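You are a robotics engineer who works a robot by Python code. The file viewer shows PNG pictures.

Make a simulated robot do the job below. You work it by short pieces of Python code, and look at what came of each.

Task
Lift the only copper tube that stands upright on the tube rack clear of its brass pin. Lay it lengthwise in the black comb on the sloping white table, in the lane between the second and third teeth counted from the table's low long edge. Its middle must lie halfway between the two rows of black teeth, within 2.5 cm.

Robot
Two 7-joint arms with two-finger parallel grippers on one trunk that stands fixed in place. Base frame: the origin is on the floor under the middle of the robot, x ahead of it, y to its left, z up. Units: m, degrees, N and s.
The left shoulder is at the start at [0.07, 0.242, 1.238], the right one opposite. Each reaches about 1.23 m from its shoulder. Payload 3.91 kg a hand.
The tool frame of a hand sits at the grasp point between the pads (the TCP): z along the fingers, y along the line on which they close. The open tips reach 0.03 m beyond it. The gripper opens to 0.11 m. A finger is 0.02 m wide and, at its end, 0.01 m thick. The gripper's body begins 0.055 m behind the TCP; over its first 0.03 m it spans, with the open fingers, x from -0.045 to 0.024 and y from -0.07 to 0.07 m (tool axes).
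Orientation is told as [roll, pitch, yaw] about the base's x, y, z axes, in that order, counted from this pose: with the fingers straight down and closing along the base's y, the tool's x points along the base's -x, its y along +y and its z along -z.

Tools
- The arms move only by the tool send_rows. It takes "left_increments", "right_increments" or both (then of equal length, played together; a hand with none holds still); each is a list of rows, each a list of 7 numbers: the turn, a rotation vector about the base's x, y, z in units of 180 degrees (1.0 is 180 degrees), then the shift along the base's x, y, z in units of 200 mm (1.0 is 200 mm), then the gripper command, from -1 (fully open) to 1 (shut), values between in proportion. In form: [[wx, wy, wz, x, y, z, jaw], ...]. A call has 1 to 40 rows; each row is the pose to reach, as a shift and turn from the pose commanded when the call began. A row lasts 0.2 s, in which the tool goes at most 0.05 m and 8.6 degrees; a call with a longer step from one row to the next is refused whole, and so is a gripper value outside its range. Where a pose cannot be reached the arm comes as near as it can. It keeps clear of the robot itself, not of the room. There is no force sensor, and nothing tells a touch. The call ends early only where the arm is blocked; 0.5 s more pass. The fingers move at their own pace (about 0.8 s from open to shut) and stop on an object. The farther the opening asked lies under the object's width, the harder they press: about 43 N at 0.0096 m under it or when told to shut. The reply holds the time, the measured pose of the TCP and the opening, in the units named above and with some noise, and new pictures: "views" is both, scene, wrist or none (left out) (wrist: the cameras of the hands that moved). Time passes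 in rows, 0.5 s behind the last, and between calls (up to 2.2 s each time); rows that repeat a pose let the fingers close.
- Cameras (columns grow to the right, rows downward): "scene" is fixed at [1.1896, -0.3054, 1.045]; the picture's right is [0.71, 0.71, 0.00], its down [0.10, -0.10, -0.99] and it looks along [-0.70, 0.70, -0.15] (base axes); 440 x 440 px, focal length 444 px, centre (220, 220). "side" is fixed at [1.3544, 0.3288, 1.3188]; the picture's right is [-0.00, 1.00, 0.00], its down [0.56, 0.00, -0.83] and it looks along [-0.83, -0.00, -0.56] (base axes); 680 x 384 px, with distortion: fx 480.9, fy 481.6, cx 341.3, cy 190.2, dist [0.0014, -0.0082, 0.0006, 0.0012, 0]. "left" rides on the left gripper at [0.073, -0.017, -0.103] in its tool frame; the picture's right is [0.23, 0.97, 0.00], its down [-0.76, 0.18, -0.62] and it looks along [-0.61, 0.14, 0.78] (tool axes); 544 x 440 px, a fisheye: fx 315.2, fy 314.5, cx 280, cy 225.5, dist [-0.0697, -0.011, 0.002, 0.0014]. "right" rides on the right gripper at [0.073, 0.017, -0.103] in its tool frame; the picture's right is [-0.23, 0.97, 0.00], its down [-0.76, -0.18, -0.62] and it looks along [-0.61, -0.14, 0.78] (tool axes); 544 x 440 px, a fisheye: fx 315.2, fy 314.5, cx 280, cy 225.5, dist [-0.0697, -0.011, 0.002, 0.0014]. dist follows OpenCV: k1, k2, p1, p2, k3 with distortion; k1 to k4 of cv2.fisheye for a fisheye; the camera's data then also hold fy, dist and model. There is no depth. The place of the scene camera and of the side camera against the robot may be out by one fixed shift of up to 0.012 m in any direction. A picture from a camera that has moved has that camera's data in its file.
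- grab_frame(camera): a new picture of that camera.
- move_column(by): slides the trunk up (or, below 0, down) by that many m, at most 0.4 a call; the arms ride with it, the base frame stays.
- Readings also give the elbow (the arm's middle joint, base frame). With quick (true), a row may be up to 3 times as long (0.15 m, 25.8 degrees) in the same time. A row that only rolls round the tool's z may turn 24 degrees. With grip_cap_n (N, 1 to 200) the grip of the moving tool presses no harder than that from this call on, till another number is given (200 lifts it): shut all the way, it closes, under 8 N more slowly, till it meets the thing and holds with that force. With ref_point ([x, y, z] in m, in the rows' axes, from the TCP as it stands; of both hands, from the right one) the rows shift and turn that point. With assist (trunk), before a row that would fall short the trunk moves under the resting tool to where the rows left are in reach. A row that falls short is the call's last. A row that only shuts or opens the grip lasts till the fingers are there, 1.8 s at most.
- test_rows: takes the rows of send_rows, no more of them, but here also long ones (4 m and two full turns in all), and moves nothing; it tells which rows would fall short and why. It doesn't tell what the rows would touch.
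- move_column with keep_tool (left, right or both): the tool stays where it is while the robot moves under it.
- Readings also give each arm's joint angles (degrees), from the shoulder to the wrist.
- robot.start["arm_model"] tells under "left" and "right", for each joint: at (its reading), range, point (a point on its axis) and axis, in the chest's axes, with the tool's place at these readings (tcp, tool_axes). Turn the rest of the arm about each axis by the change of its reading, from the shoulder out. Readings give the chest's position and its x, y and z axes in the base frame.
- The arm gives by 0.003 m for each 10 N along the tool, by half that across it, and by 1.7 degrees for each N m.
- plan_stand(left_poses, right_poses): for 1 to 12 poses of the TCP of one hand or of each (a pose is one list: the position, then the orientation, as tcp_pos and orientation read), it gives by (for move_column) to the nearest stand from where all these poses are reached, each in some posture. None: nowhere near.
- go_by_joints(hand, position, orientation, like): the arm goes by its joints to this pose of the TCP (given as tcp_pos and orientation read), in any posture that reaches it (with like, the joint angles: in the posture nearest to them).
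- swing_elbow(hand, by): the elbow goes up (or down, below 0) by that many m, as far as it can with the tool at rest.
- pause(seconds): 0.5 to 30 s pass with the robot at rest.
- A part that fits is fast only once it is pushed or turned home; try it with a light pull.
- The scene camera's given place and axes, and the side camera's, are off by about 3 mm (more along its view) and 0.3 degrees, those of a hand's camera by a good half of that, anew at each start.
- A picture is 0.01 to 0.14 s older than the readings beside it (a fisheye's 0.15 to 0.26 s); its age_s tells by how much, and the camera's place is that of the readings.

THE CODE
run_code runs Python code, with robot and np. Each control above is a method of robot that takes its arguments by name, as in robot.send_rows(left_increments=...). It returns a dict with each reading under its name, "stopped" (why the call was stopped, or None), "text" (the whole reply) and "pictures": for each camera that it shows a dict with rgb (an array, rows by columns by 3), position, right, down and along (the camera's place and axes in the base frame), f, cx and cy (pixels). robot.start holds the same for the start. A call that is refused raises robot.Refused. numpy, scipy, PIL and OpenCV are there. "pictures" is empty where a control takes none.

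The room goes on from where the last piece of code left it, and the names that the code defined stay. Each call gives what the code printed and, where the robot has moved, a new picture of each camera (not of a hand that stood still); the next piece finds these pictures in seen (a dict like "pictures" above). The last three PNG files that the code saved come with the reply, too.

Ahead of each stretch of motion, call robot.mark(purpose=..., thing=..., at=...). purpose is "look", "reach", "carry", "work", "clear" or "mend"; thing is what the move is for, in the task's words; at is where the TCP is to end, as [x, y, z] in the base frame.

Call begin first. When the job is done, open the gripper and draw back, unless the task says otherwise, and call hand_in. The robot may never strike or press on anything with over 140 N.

Request:
begin()

```text
The code runs in /workdir/runs/start0.
time: 0.0
left_tcp_pos: [0.5969, 0.6629, 1.0652]
left_orientation: [-0.2, 0.3, 0.2]
left_opening: 0.1098
left_joint angles: [5.6, 93.6, -5.8, 109.2, 93.1, -88.5, 19.0]
left_elbow: [0.1013, 0.7821, 1.2696]
right_tcp_pos: [0.5416, -0.026, 1.0734]
right_orientation: [0.1, 0.2, 0.0]
right_opening: 0.1101
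right_joint angles: [133.0, 22.5, -131.6, 129.7, 112.2, -51.1, 84.5]
right_elbow: [0.4583, -0.4237, 1.5673]
trunk travel left (down, up): [-0.683, 0.257]
chest position: [0.0089, 0.0051, 1.2374]
chest axes: [[1.0, 0.0004, -0.007], [-0.0004, 1.0, -0.004], [0.007, 0.004, 1.0]]
at 0 s; pictures: scene, right, left, side
```

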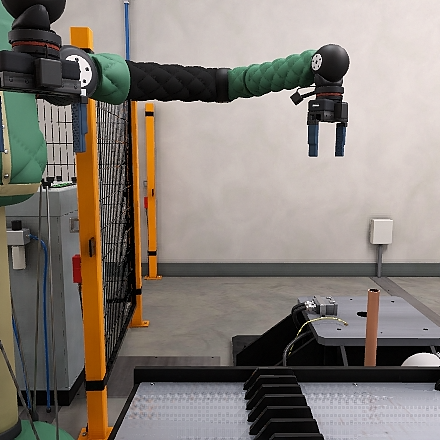

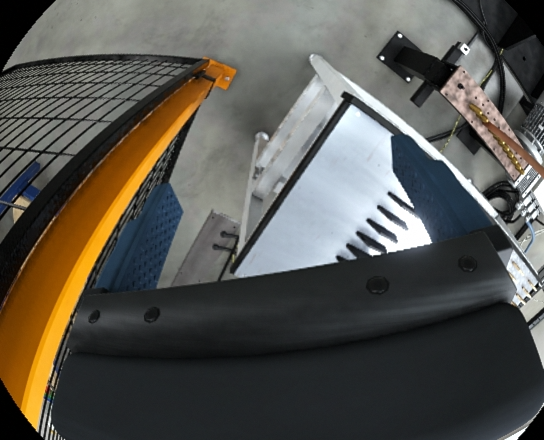

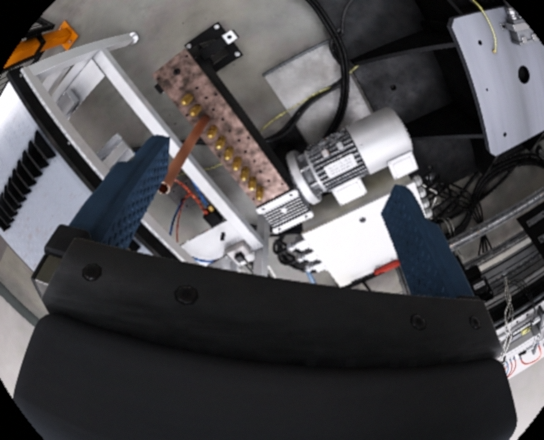

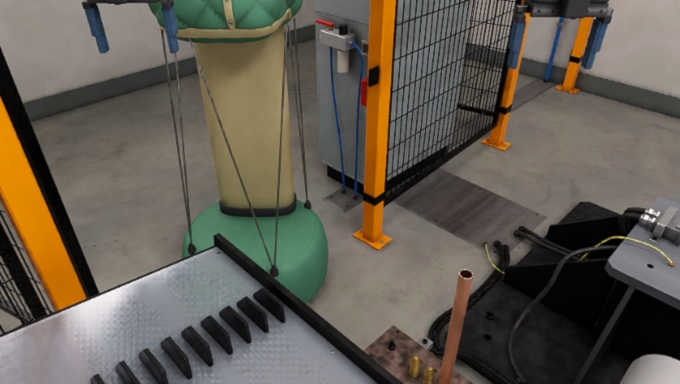

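```python
from PIL import Image
import cv2, json
S=robot.start
print(S.keys())
for k,v in S['pictures'].items():
    print(k,{a:(b if a!='rgb' else b.shape) for a,b in v.items()})
print(S['arm_model'])
def save(p,name,s=2,box=None):
    im=Image.fromarray(np.asarray(p['rgb'] if isinstance(p,dict) else p).astype(np.uint8))
    if box: im=im.crop(box)
    im=im.resize((int(im.width*s),int(im.height*s)),Image.LANCZOS); im.save(name)
for k in ['scene','side','left','right']:
    save(S['pictures'][k],f'{k}0.png',2.5)
import os; print(os.getcwd())
```

```text
dict_keys(['stopped', 'text', 'time', 'left_tcp_pos', 'left_orientation', 'left_opening', 'left_joint angles', 'left_elbow', 'right_tcp_pos', 'right_orientation', 'right_opening', 'right_joint angles', 'right_elbow', 'trunk travel left (down, up)', 'chest position', 'chest axes', 'pictures', 'arm_model'])
scene {'position': array([ 1.1896, -0.3054,  1.045 ]), 'right': array([0.7065, 0.7077, 0.    ]), 'down': array([ 0.1049, -0.1047, -0.989 ]), 'along': array([-0.6999,  0.6987, -0.1482]), 'f': 444.5, 'cx': 220.0, 'cy': 220.0, 'age_s': 0.083, 'rgb': (440, 440, 3)}
right {'position': array([ 0.4708, -0.0087,  1.1764]), 'right': array([ 2.250e-01,  9.743e-01, -9.000e-04]), 'down': array([ 0.7623, -0.1754,  0.6231]), 'along': array([ 0.6069, -0.141 , -0.7822]), 'f': 315.2, 'cx': 280.0, 'cy': 225.5, 'fy': 314.5, 'dist': array([-0.0697, -0.011 ,  0.002 ,  0.0014]), 'model': 'fisheye', 'age_s': 0.245, 'rgb': (440, 544, 3)}
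left {'position': array([0.5241, 0.6449, 1.1697]), 'right': array([-0.2305,  0.9731, -0.0026]), 'down': array([0.7635, 0.1826, 0.6194]), 'along': array([ 0.6032,  0.1408, -0.785 ]), 'f': 315.2, 'cx': 280.0, 'cy': 225.5, 'fy': 314.5, 'dist': array([-0.0697, -0.011 ,  0.002 ,  0.0014]), 'model': 'fisheye', 'age_s': 0.223, 'rgb': (440, 544, 3)}
side {'position': array([1.3544, 0.3288, 1.3188]), 'right': array([-0.0019,  1.    ,  0.    ]), 'down': array([ 0.5645,  0.0011, -0.8254]), 'along': array([-0.8254, -0.0015, -0.5645]), 'f': 480.9, 'cx': 341.3, 'cy': 190.2, 'fy': 481.6, 'dist': array([ 0.0014, -0.0082,  0.0006,  0.0012,  0.    ]), 'model': 'radial', 'age_s': 0.127, 'rgb': (384, 680, 3)}
{'left': {'at': [5.61, 93.6, -5.8, 109.22, 93.12, -88.47, 19.02], 'range': [[-66.0, 170.0], [-23.0, 147.0], [-147.0, 147.0], [2.0, 144.0], [-164.0, 164.0], [-115.0, 115.0], [-172.0, 172.0]], 'point': [[0.0613, 0.151, 0.0018], [0.0613, 0.2376, 0.0021], [0.0602, 0.3995, 0.0129], [0.0948, 0.7774, 0.0382], [0.258, 0.761, 0.0376], [0.5793, 0.6515, 0.0314], [0.5799, 0.6519, -0.0236]], 'axis': [[0.0, -1.0, -0.004], [0.9945, -0.0004, 0.1047], [0.0066, -0.9978, -0.0664], [0.0034, 0.0665, -0.9978], [-0.9464, 0.3224, 0.0183], [-0.3226, -0.9465, -0.0096], [-0.011, -0.0064, 0.9999]], 'slides': [False, False, False, False, False, False, False], 'tcp': [0.5814, 0.6527, -0.1585], 'tool_axes': [[-0.9999, -0.0034, -0.011], [-0.0035, 1.0, 0.0063], [0.011, 0.0064, -0.9999]]}, 'right': {'at': [133.03, 22.52, -131.57, 129.74, 112.17, -51.07, 84.54], 'range': [[-66.0, 170.0], [-23.0, 147.0], [-147.0, 147.0], [2.0, 144.0], [-164.0, 164.0], [-115.0, 115.0], [-172.0, 172.0]], 'point': [[0.0613, -0.1608, 0.0005], [0.0613, -0.2474, 0.0002], [0.1701, -0.31, 0.103], [0.4487, -0.4302, 0.3324], [0.4967, -0.3004, 0.2444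], [0.5246, -0.036, 0.0333], [0.5253, -0.0356, -0.0217]], 'axis': [[0.0, -1.0, -0.004], [0.6875, 0.0029, -0.7262], [0.6708, -0.3855, 0.6336], [-0.3299, 0.61, 0.7204], [0.082, 0.7788, -0.6219], [0.9954, -0.0948, 0.0124], [0.0132, 0.0071, -0.9999]], 'slides': [False, False, False, False, False, False, False], 'tcp': [0.5271, -0.0347, -0.1567], 'tool_axes': [[-0.9999, -0.0003, -0.0132], [-0.0004, 1.0, 0.0071], [0.0132, 0.0071, -0.9999]]}}
/workdir/runs/start0
at 0 s; pictures: side0.png, left0.png, right0.png
```

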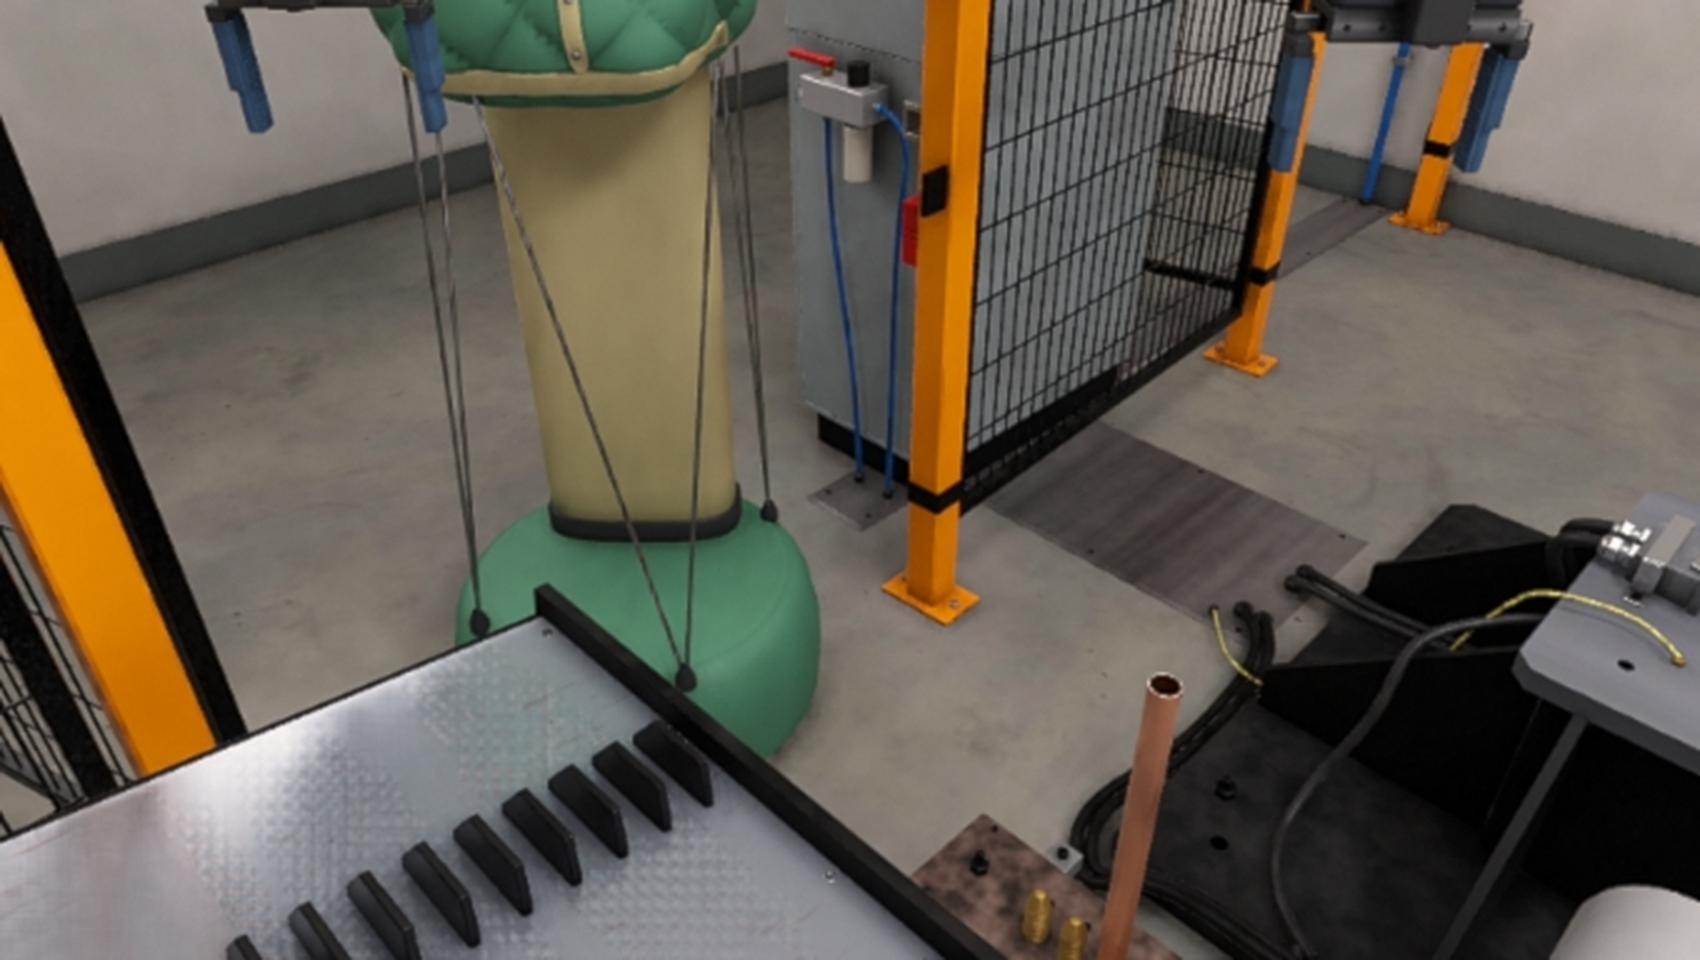

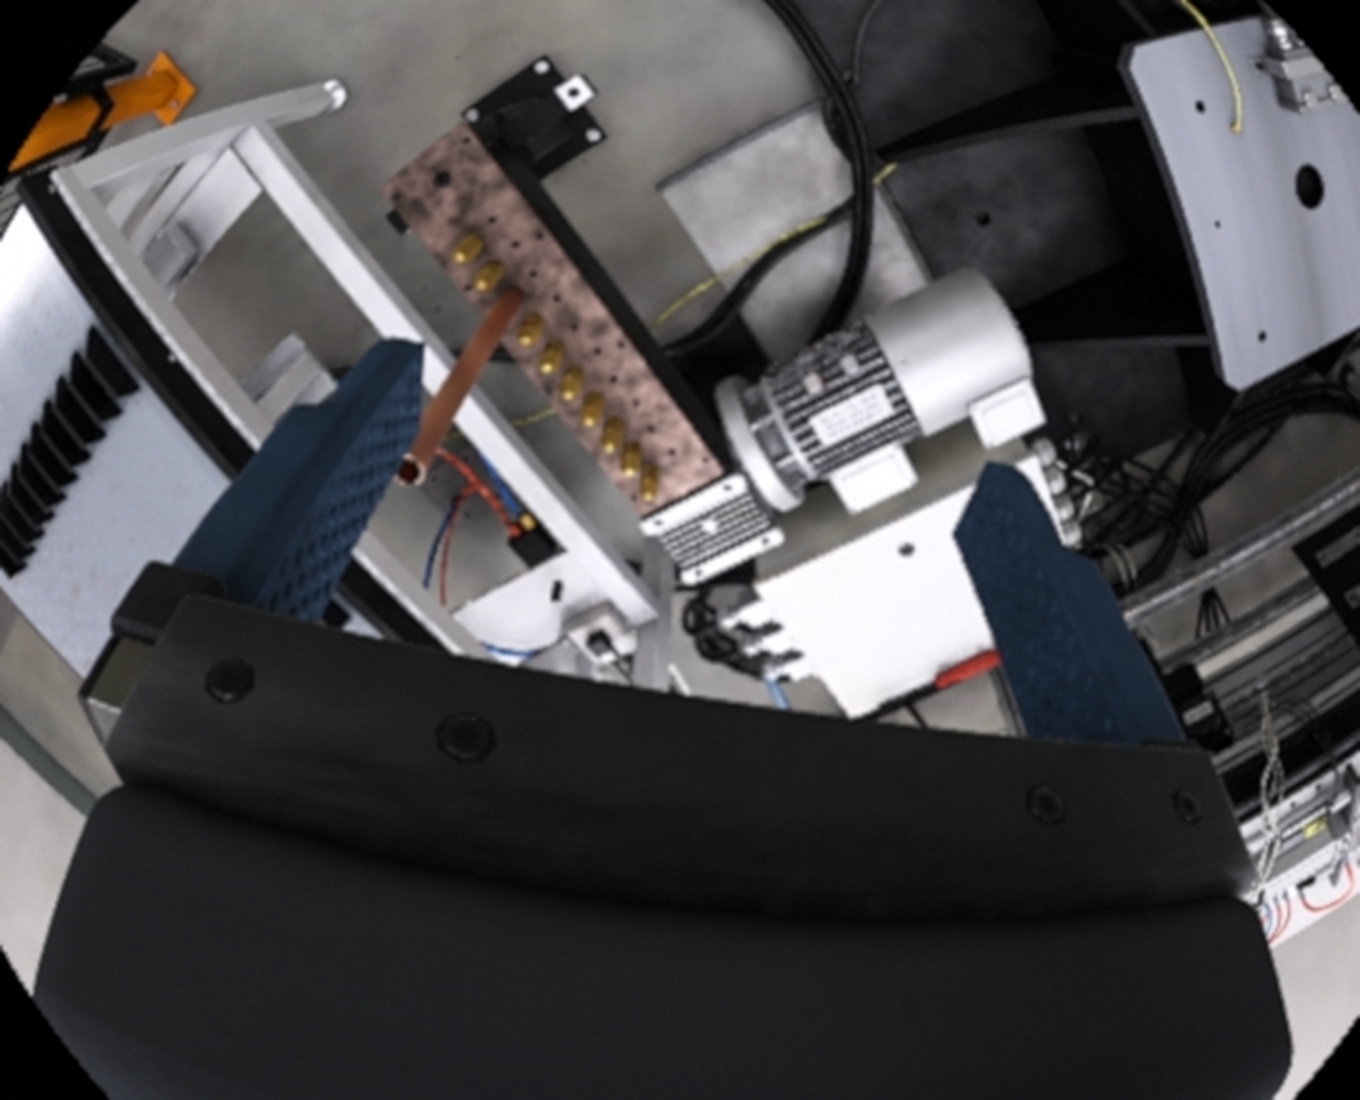

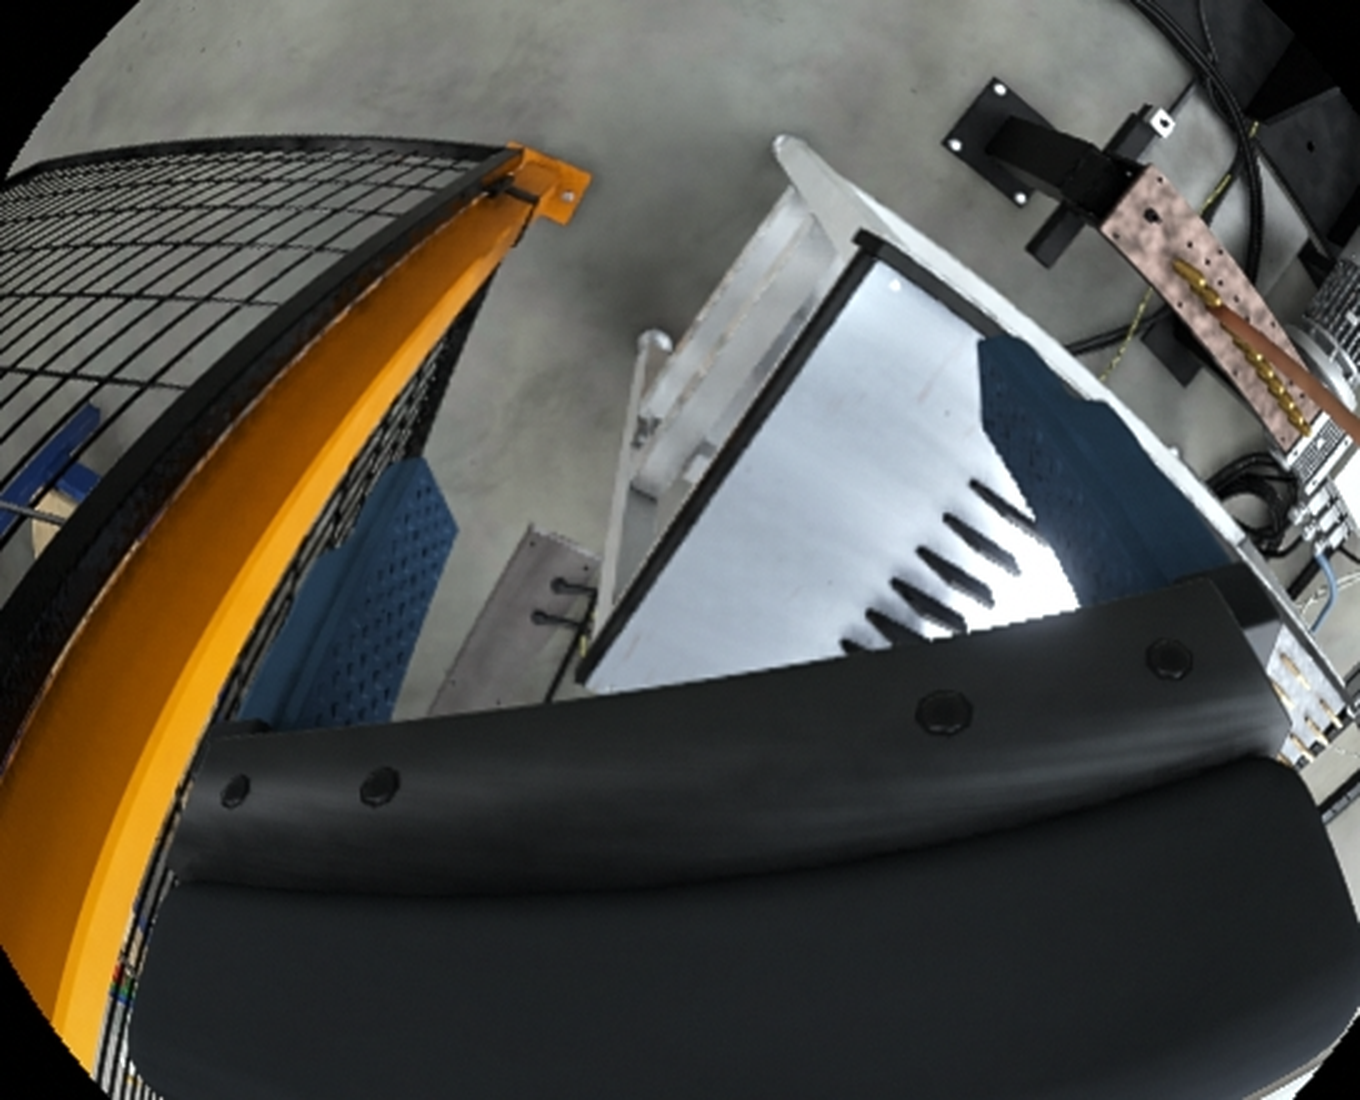

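View /workdir/runs/start0/scene0.png

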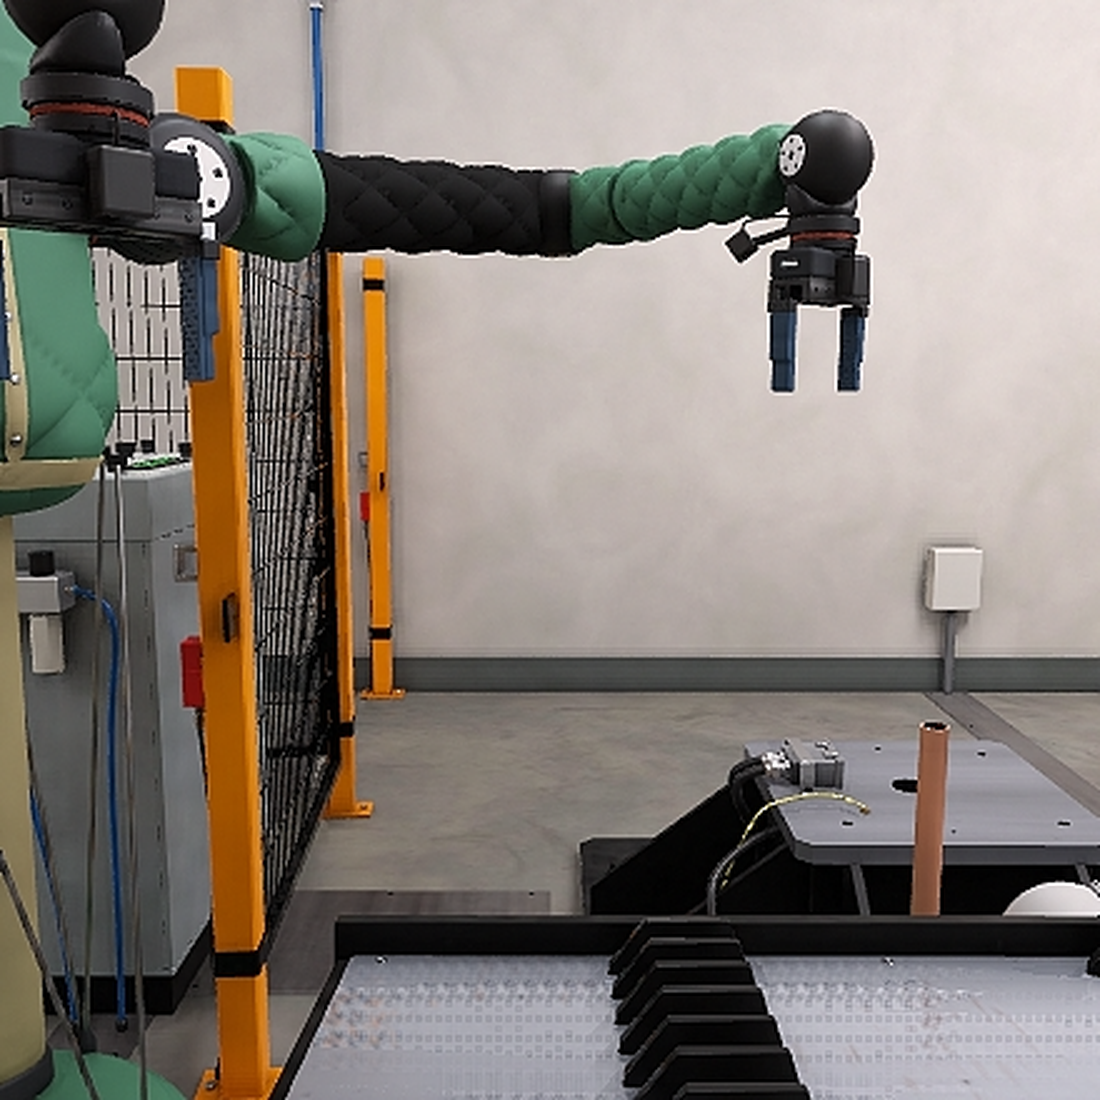

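```python
from scipy.spatial.transform import Rotation as Rot
from scipy.optimize import least_squares
def Kmat(c): return np.array([[c['f'],0,c['cx']],[0,c.get('fy',c['f']),c['cy']],[0,0,1.]])
def Rc(c): return np.array([c['right'],c['down'],c['along']])
def proj(c,P):
    P=np.atleast_2d(np.asarray(P,float)); X=(P-c['position'])@Rc(c).T
    m=c.get('model')
    fx=c['f']; fy=c.get('fy',fx)
    if m=='fisheye':
        r=np.hypot(X[:,0],X[:,1]); th=np.arctan2(r,X[:,2]); k=c['dist']
        td=th*(1+k[0]*th**2+k[1]*th**4+k[2]*th**6+k[3]*th**8)
        s=td/np.maximum(r,1e-12)
        return np.c_[fx*X[:,0]*s+c['cx'],fy*X[:,1]*s+c['cy']]
    d=np.asarray(c.get('dist',np.zeros(5)),float)
    uv,_=cv2.projectPoints(X.reshape(-1,1,3),np.zeros(3),np.zeros(3),Kmat(c),d)
    return uv.reshape(-1,2)
def ray(c,uv):
    u,v=uv; m=c.get('model'); fx=c['f']; fy=c.get('fy',fx)
    if m=='fisheye':
        x=(u-c['cx'])/fx;y=(v-c['cy'])/fy; td=np.hypot(x,y); k=c['dist']; th=td
        for _ in range(30):
            f=th*(1+k[0]*th**2+k[1]*th**4+k[2]*th**6+k[3]*th**8)-td
            df=1+3*k[0]*th**2+5*k[1]*th**4+7*k[2]*th**6+9*k[3]*th**8
            th-=f/df
        d=np.array([x/td*np.sin(th),y/td*np.sin(th),np.cos(th)])
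    else:
        dd=np.asarray(c.get('dist',np.zeros(5)),float)
        p=cv2.undistortPoints(np.array([[[u,v]]],float),Kmat(c),dd).ravel(); d=np.array([p[0],p[1],1.])
    d=d@Rc(c); return d/np.linalg.norm(d)
def tri(obs):
    A=np.zeros((3,3));b=np.zeros(3)
    for c,uv in obs:
        d=ray(c,uv);M=np.eye(3)-np.outer(d,d);A+=M;b+=M@c['position']
    P=np.linalg.solve(A,b)
    return P,[np.round(proj(c,P)[0]-np.array(uv),1) for c,uv in obs]
def hit(c,uv,p0,n):
    d=ray(c,uv); t=np.dot(np.array(p0)-c['position'],n)/np.dot(d,n); return c['position']+t*d
from PIL import ImageDraw
def crop(c,box,s,name,pts=None,gain=1.0,grid=10,lines=None):
    a=np.asarray(c['rgb']).astype(float)
    a=255*(a/255)**(1/gain)
    im=Image.fromarray(a.clip(0,255).astype(np.uint8)).crop(box).resize(((box[2]-box[0])*s,(box[3]-box[1])*s),Image.BICUBIC)
    d=ImageDraw.Draw(im)
    if grid:
        for u in range((box[0]//grid+1)*grid,box[2],grid):
            x=(u-box[0]+.5)*s; d.line([x,0,x,8],fill=(255,255,0)); d.text((x+2,8),str(u),fill=(255,255,0))
        for v in range((box[1]//grid+1)*grid,box[3],grid):
            y=(v-box[1]+.5)*s; d.line([0,y,8,y],fill=(255,255,0)); d.text((10,y-5),str(v),fill=(255,255,0))
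    if pts is not None:
        for p in proj(c,pts):
            x=(p[0]-box[0]+.5)*s;y=(p[1]-box[1]+.5)*s
            d.line([x-4,y,x+4,y],fill=(0,255,0));d.line([x,y-4,x,y+4],fill=(0,255,0))
    if lines is not None:
        for L in lines:
            L=np.array(L); Q=np.concatenate([np.linspace(L[i],L[i+1],12) for i in range(len(L)-1)])
            q=proj(c,Q); d.line([((p[0]-box[0]+.5)*s,(p[1]-box[1]+.5)*s) for p in q],fill=(255,0,0))
    im.save(name)
P0=S['pictures']
sc,sd,L0,R0=P0['scene'],P0['side'],P0['left'],P0['right']
np.set_printoptions(precision=4,suppress=True)
print('tube top',tri([(sc,(373.5,290.5)),(sd,(465.5,273.8)),(L0,(163.5,188))]))
print('tube base',tri([(R0,(485.5,123)),(L0,(205,118.5))]))
print('corner',tri([(sc,(134.5,367)),(sd,(215,235)),(R0,(345,92.5))]))
crop(sd,(80,225,400,384),5,'a.png',gain=1.5)
crop(sc,(110,350,440,440),5,'b.png',gain=1.8)
crop(L0,(0,40,280,290),5,'c.png',gain=1.4)
```

```text
tube top (array([0.7965, 0.5242, 0.7743]), [array([ 0.1, -1.1]), array([-1.,  1.]), array([ 0.7, -0.5])])
tube base (array([0.7968, 0.5201, 0.4517]), [array([-0.1, -0.4]), array([-0.1,  0.4])])
corner (array([0.6079, 0.0712, 0.6991]), [array([-3.5,  1.9]), array([-1.1, -0.1]), array([4.9, 0.7])])
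at 0 s; pictures: a.png, b.png, c.png
```

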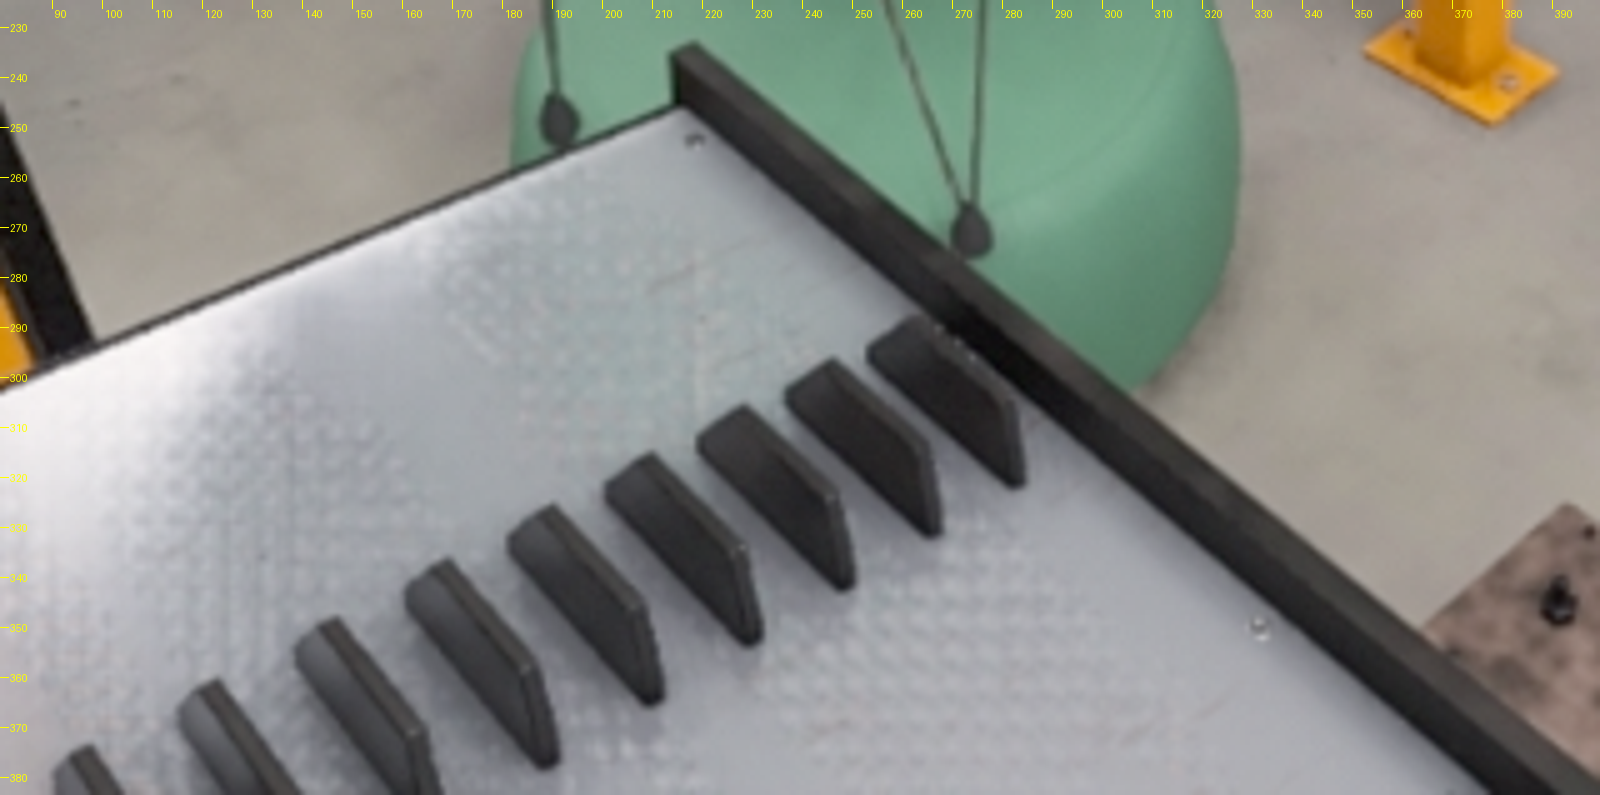

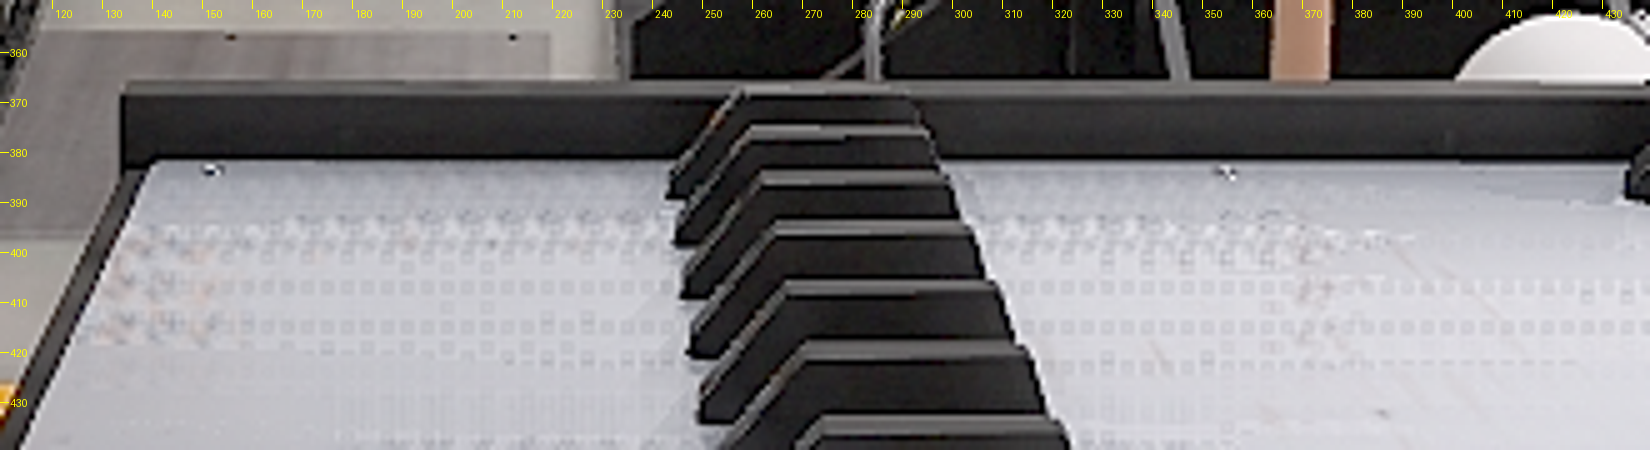

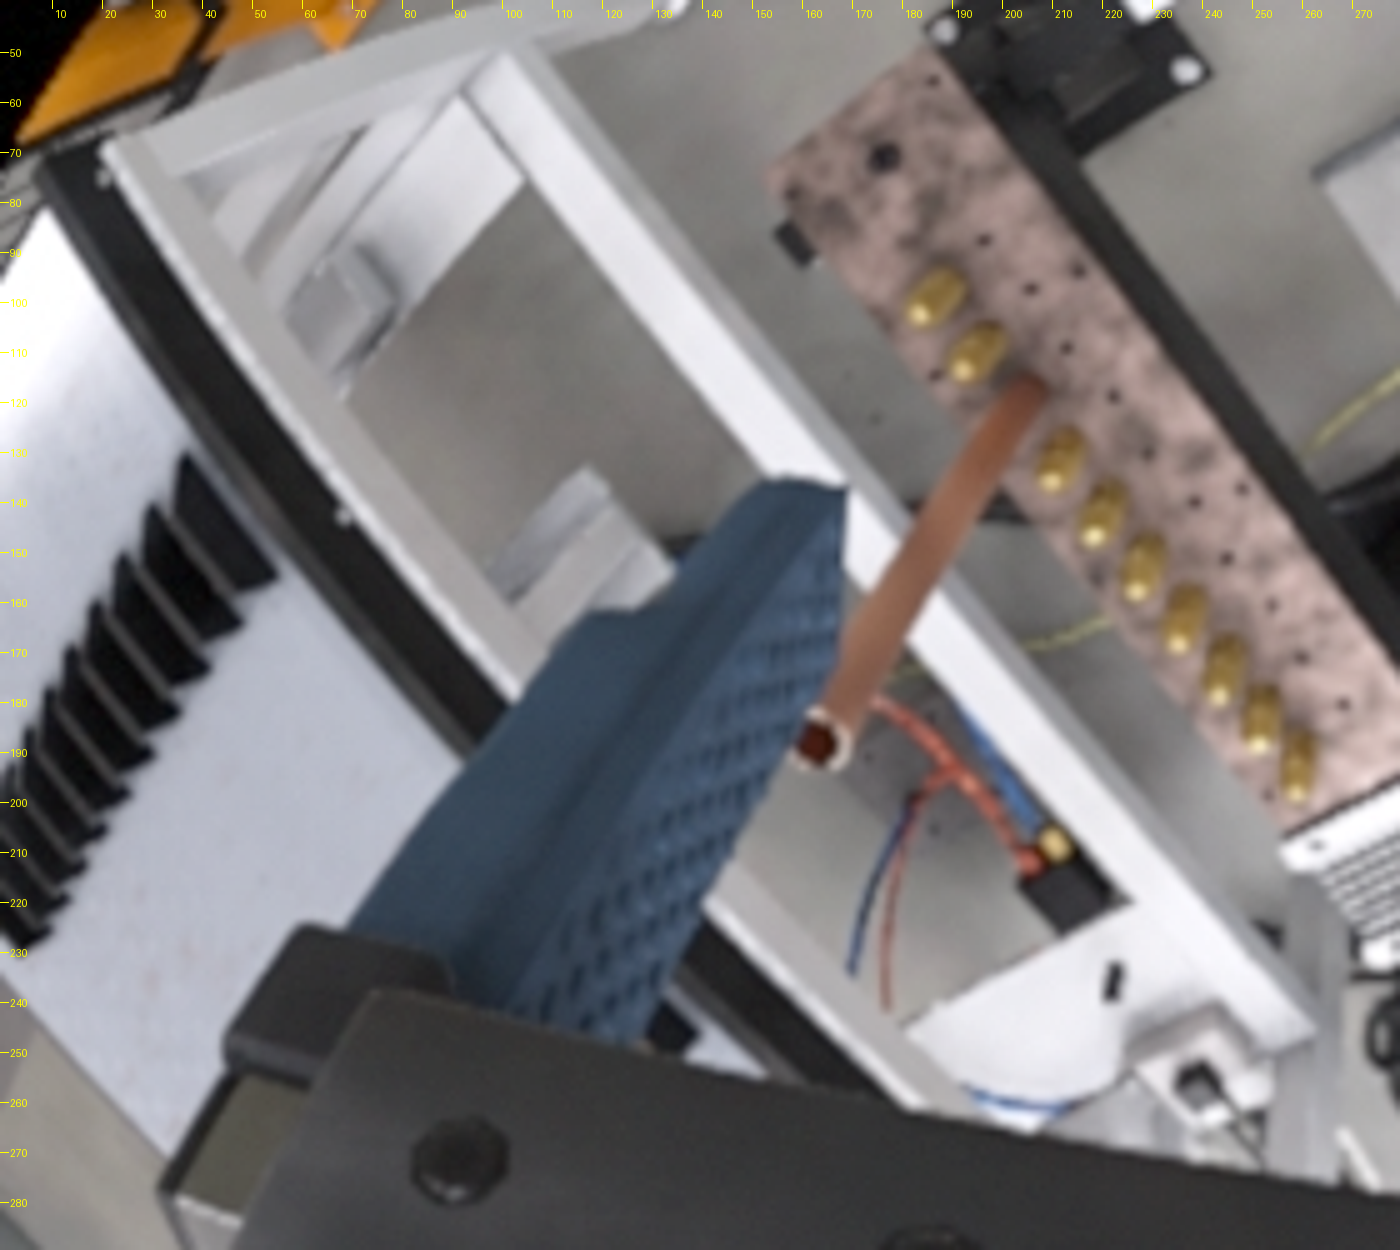

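```python
U=np.array([.7065,.7077,0]);V=np.array([.7077,-.7065,0]);Z=np.array([0,0,1.])
def uvz(P): P=np.array(P); return np.array([P@U,P@V,P@Z])
def show(n,obs):
    P,e=tri(obs); print(n,P,'uvz',uvz(P),e); return P
show('screw1',[(sd,(218.5,252.3)),(sc,(151.5,383.3))])
show('screw1 all',[(sd,(218.5,252.3)),(sc,(151.5,383.3)),(R0,(357.5,114))])
show('screw2',[(sd,(331.5,350)),(sc,(355,383.7))])
TL=[((263,288),(258,367.5)),((245.5,297),(259.5,375.3)),((228,306),(262,384.3)),((209.5,315.7),(264.3,394.5)),((189.5,326.3),(267,406.3)),((168.5,337),(270.5,418.7)),((146,348.7),(274,434))]
TR=[((281.5,304.5),(291.5,367.8)),((264,314),(294.5,375.3)),((246,323.7),(299,384.3)),((227.3,334.3),(303.7,394.5)),((206.8,345.7),(308.7,406.3)),((185.3,358),(315,418.7)),((163,371),(322,434))]
for i,(a,b) in enumerate(TL): show(f'TL{i+1}',[(sd,a),(sc,b)])
for i,(a,b) in enumerate(TR): show(f'TR{i+1}',[(sd,a),(sc,b)])
BL=[((253,296.5),(243,389)),((237,305.5),(244.5,398.3)),((219,314.5),(245.7,409)),((200.5,324.5),(247.3,421)),((181.3,335),(249,434))]
for i,(a,b) in enumerate(BL): show(f'BL{i+1}',[(sd,a),(sc,b)])
crop(R0,(320,70,544,330),5,'a.png',gain=1.3)
crop(sc,(400,355,440,410),20,'b.png',gain=1.8,grid=5)
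crop(L0,(100,220,180,270),14,'c.png',gain=1.4,grid=5)
```

```text
screw1 [0.6425 0.0856 0.6826] uvz [0.5145 0.3942 0.6826] [array([0.1, 0.4]), array([-0.3, -0.5])]
screw1 all [0.6481 0.0832 0.6863] uvz [0.5167 0.3999 0.6863] [array([-2. ,  0.9]), array([ 0.5, -0.8]), array([ 1.3, -1.4])]
screw2 [0.873  0.3125 0.684 ] uvz [0.8379 0.397  0.684 ] [array([0.1, 1. ]), array([-0.7, -0.8])]
TL1 [0.7719 0.1941 0.7171] uvz [0.6827 0.4091 0.7171] [array([0.1, 0.6]), array([-0.4, -0.5])]
TL2 [0.7965 0.1688 0.7223] uvz [0.6822 0.4444 0.7223] [array([0. , 0.2]), array([-0.2, -0.2])]
TL3 [0.8206 0.1451 0.727 ] uvz [0.6825 0.4782 0.727 ] [array([0.1, 0.4]), array([-0.3, -0.4])]
TL4 [0.8443 0.1213 0.731 ] uvz [0.6823 0.5118 0.731 ] [array([0. , 0.4]), array([-0.3, -0.4])]
TL5 [0.8685 0.097  0.7351] uvz [0.6822 0.5462 0.7351] [array([0. , 0.5]), array([-0.3, -0.5])]
TL6 [0.8928 0.0732 0.7403] uvz [0.6826 0.5801 0.7403] [array([0. , 0.6]), array([-0.4, -0.6])]
TL7 [0.9168 0.0489 0.7443] uvz [0.6824 0.6143 0.7443] [array([-0. ,  0.7]), array([-0.6, -0.8])]
TR1 [0.8093 0.2297 0.7175] uvz [0.7343 0.4105 0.7175] [array([0.1, 0.7]), array([-0.5, -0.6])]
TR2 [0.8333 0.2046 0.7228] uvz [0.7335 0.4452 0.7228] [array([0. , 0.3]), array([-0.2, -0.3])]
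TR3 [0.8577 0.1804 0.7279] uvz [0.7336 0.4795 0.7279] [array([0.1, 0.7]), array([-0.5, -0.6])]
TR4 [0.8815 0.1567 0.7322] uvz [0.7337 0.5131 0.7322] [array([0. , 0.8]), array([-0.6, -0.7])]
TR5 [0.9056 0.1321 0.7364] uvz [0.7333 0.5475 0.7364] [array([0. , 0.9]), array([-0.7, -0.8])]
TR6 [0.9302 0.1083 0.7415] uvz [0.7338 0.5818 0.7415] [array([-0. ,  0.8]), array([-0.6, -0.8])]
TR7 [0.954  0.0848 0.7452] uvz [0.734  0.6152 0.7452] [array([-0.1,  1. ]), array([-0.8, -1. ])]
BL1 [0.7611 0.1721 0.6855] uvz [0.6595 0.4171 0.6855] [array([0.1, 0.3]), array([-0.2, -0.3])]
BL2 [0.7853 0.1487 0.6896] uvz [0.6601 0.4507 0.6896] [array([0. , 0.2]), array([-0.2, -0.2])]
BL3 [0.8098 0.1236 0.6944] uvz [0.6596 0.4858 0.6944] [array([0. , 0.4]), array([-0.3, -0.4])]
BL4 [0.8343 0.0993 0.6985] uvz [0.6597 0.5203 0.6985] [array([0. , 0.4]), array([-0.3, -0.4])]
BL5 [0.8584 0.0755 0.7027] uvz [0.6599 0.5541 0.7027] [array([0. , 0.3]), array([-0.2, -0.3])]
at 0 s; pictures: a.png, b.png, c.png
```

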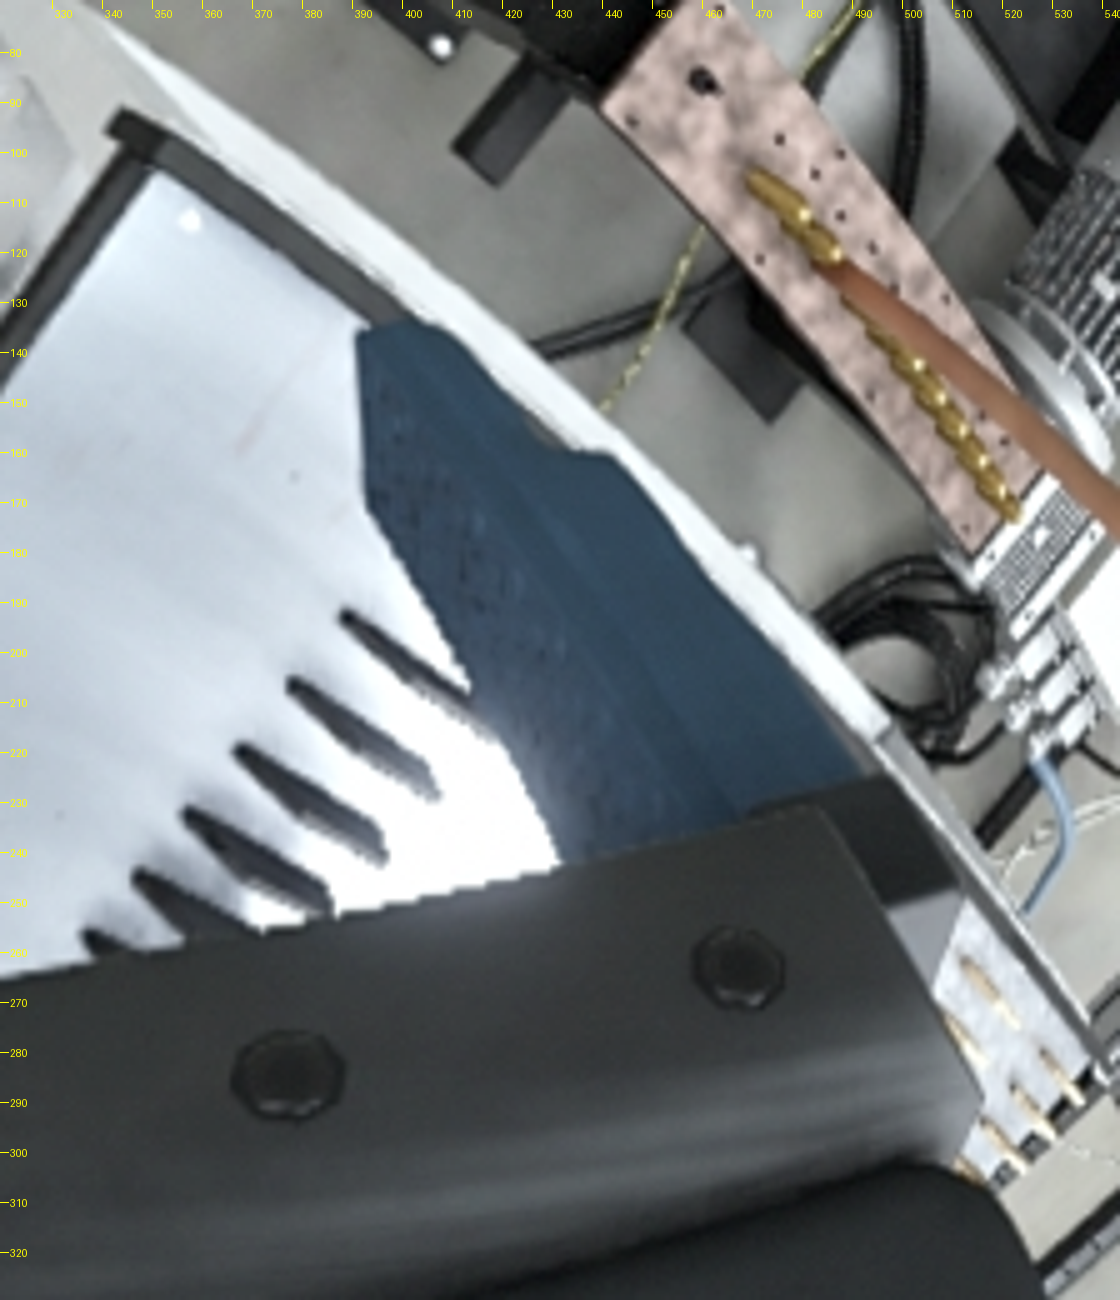

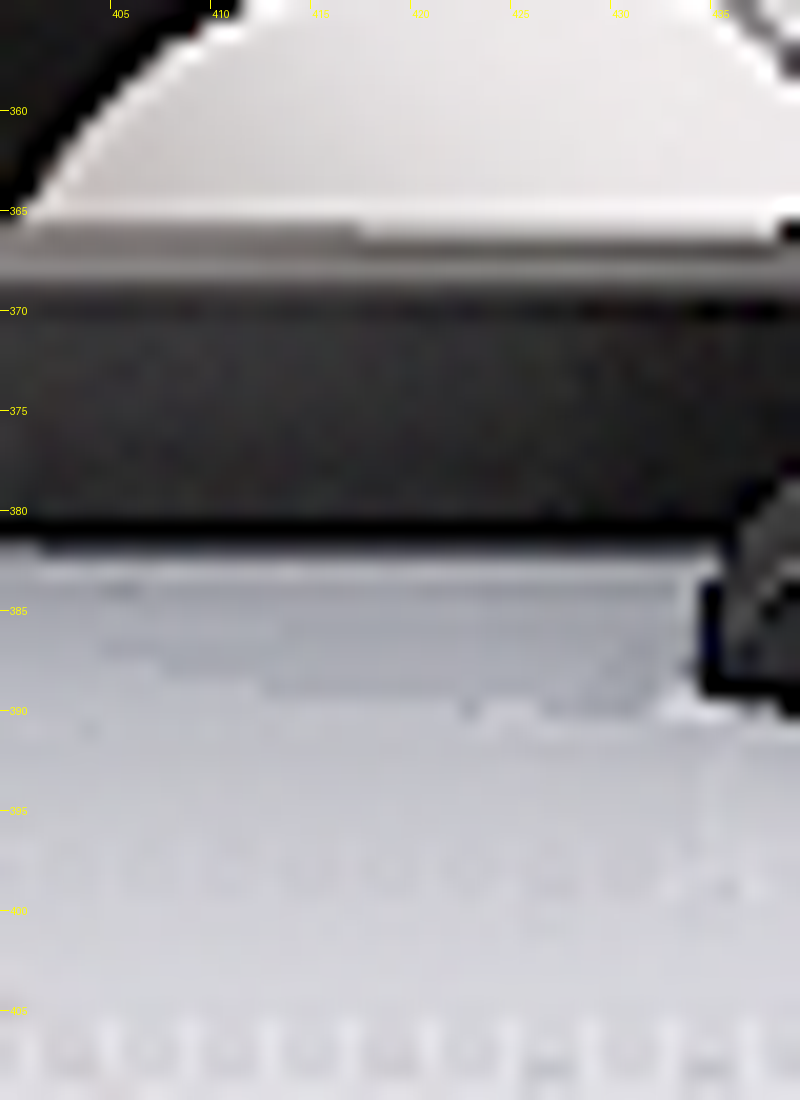

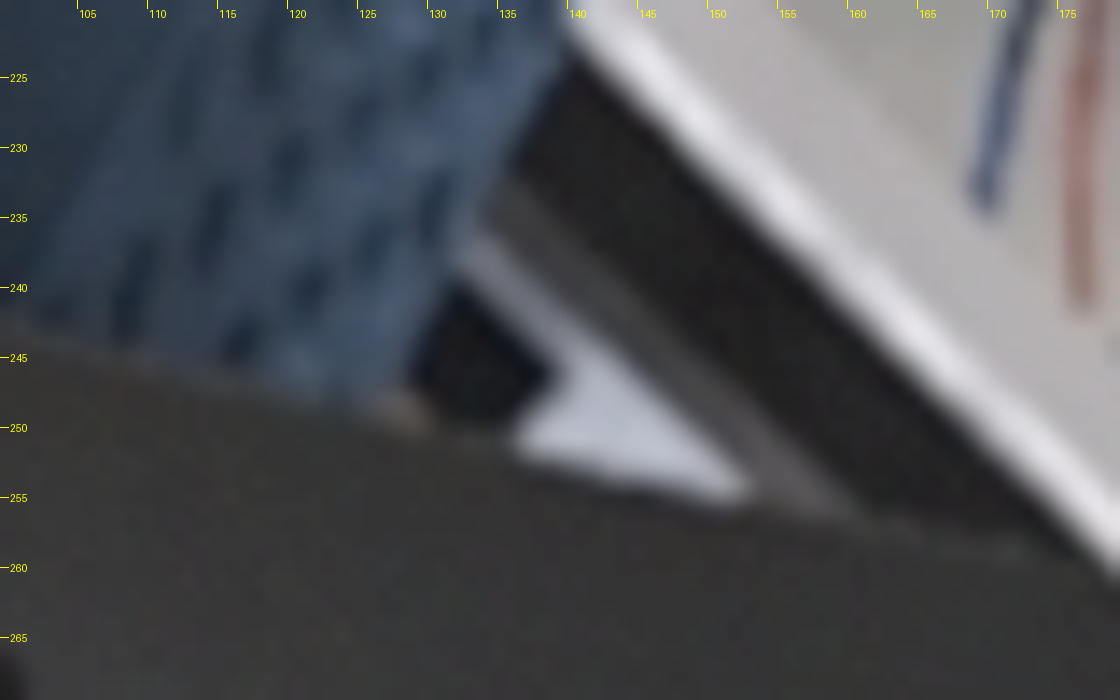

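```python
def xyz(u,v,z): return u*U+v*V+z*Z
sl=np.radians(7.4); N=np.cos(sl)*Z-np.sin(sl)*V; Wv=np.cos(sl)*V+np.sin(sl)*Z
p0=xyz(.6595,.4171,.6855)
print('row2 BL scene',uvz(hit(sc,(434.7,389.3),p0,N)), 'row1 BL',uvz(hit(sc,(243,389),p0,N)))
print('row2 BR left',uvz(hit(L0,(139.5,246),p0,N)),'row1 BR left',uvz(hit(L0,(55,155),p0,N)),'row1 BR side',uvz(hit(sd,(284.5,321.5),p0,N)))
for uv in [(48.5,164),(41.7,173),(35.5,182),(30.5,190.3),(25.5,198.5),(20.7,205.7)]: print(' L BR',uvz(hit(L0,uv,p0,N)))
for uv in [(388,192),(377.5,205.5),(367,219),(356.5,232),(346.5,244.5),(336.5,256.5)]: print(' R BL',uvz(hit(R0,uv,p0,N)))
for uv in [(512,261.5),(523,274.5),(527,279),(536,289.5)]: print(' R ?',uvz(hit(R0,uv,p0,N)))
show('pin1 top',[(L0,(183.5,102)),(sd,(415.3,357.5))])
show('pin2 top',[(L0,(192,113.5)),(sd,(429.5,368.5))])
show('pin1 top',[(L0,(183.5,102)),(R0,(481,113))])
show('pin2 top',[(L0,(192,113.5)),(R0,(487,120.5))])
show('bolt',[(L0,(176.5,71)),(R0,(460,85.5))])
show('bolt',[(L0,(176.5,71)),(sd,(391.3,345))])
show('hole',[(L0,(186,55.5)),(sd,(397.3,330.7))])
show('hole',[(L0,(186,55.5)),(R0,(463.5,71.5))])
print(uvz([0.7965,0.5242,0.7743]))
crop(sd,(380,260,500,384),10,'a.png',gain=1.2)
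crop(sc,(350,280,400,370),12,'b.png',gain=1.2,grid=5)
crop(R0,(490,230,544,320),12,'c.png',gain=1.0,grid=5)
```

```text
row2 BL scene [0.9548 0.4195 0.6858] row1 BL [0.6598 0.4184 0.6857]
row2 BR left [1.0343 0.4196 0.6858] row1 BR left [0.7392 0.4222 0.6862] row1 BR side [0.7409 0.4125 0.6849]
 L BR [0.7393 0.4538 0.6903]
 L BR [0.7381 0.4884 0.6948]
 L BR [0.7376 0.524  0.6994]
 L BR [0.7383 0.5573 0.7037]
 L BR [0.7383 0.5929 0.7083]
 L BR [0.7367 0.6279 0.7129]
 R BL [0.6594 0.4879 0.6947]
 R BL [0.6597 0.5216 0.6991]
 R BL [0.6604 0.5558 0.7035]
 R BL [0.6607 0.59   0.708 ]
 R BL [0.6615 0.6238 0.7124]
 R BL [0.6618 0.658  0.7168]
 R ? [1.1981 0.4193 0.6858]
 R ? [1.3314 0.4194 0.6858]
 R ? [1.3876 0.4185 0.6857]
 R ? [1.5404 0.4162 0.6854]
pin1 top [0.7458 0.4739 0.4979] uvz [0.8623 0.193  0.4979] [array([0.8, 0.4]), array([-1. , -0.4])]
pin2 top [0.7713 0.4983 0.4983] uvz [0.8975 0.1938 0.4983] [array([0.9, 0.5]), array([-1.2, -0.5])]
pin1 top [0.7471 0.4709 0.4946] uvz [0.8611 0.196  0.4946] [array([-0.1,  0.4]), array([-0.1, -0.3])]
pin2 top [0.7718 0.4951 0.4939] uvz [0.8957 0.1965 0.4939] [array([ 0. , -0.1]), array([-0. ,  0.1])]
bolt [0.6829 0.4292 0.4461] uvz [0.7862 0.1801 0.4461] [array([ 0. , -0.1]), array([-0. ,  0.1])]
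bolt [0.6821 0.4338 0.4547] uvz [0.7889 0.1762 0.4547] [array([0.7, 0.4]), array([-0.9, -0.4])]
hole [0.6411 0.4505 0.4517] uvz [0.7717 0.1354 0.4517] [array([0.9, 0.4]), array([-1. , -0.5])]
hole [0.6418 0.4459 0.4437] uvz [0.769  0.1391 0.4437] [array([-0.1,  0.1]), array([-0.1, -0.1])]
[0.9337 0.1933 0.7743]
at 0 s; pictures: a.png, b.png, c.png
```

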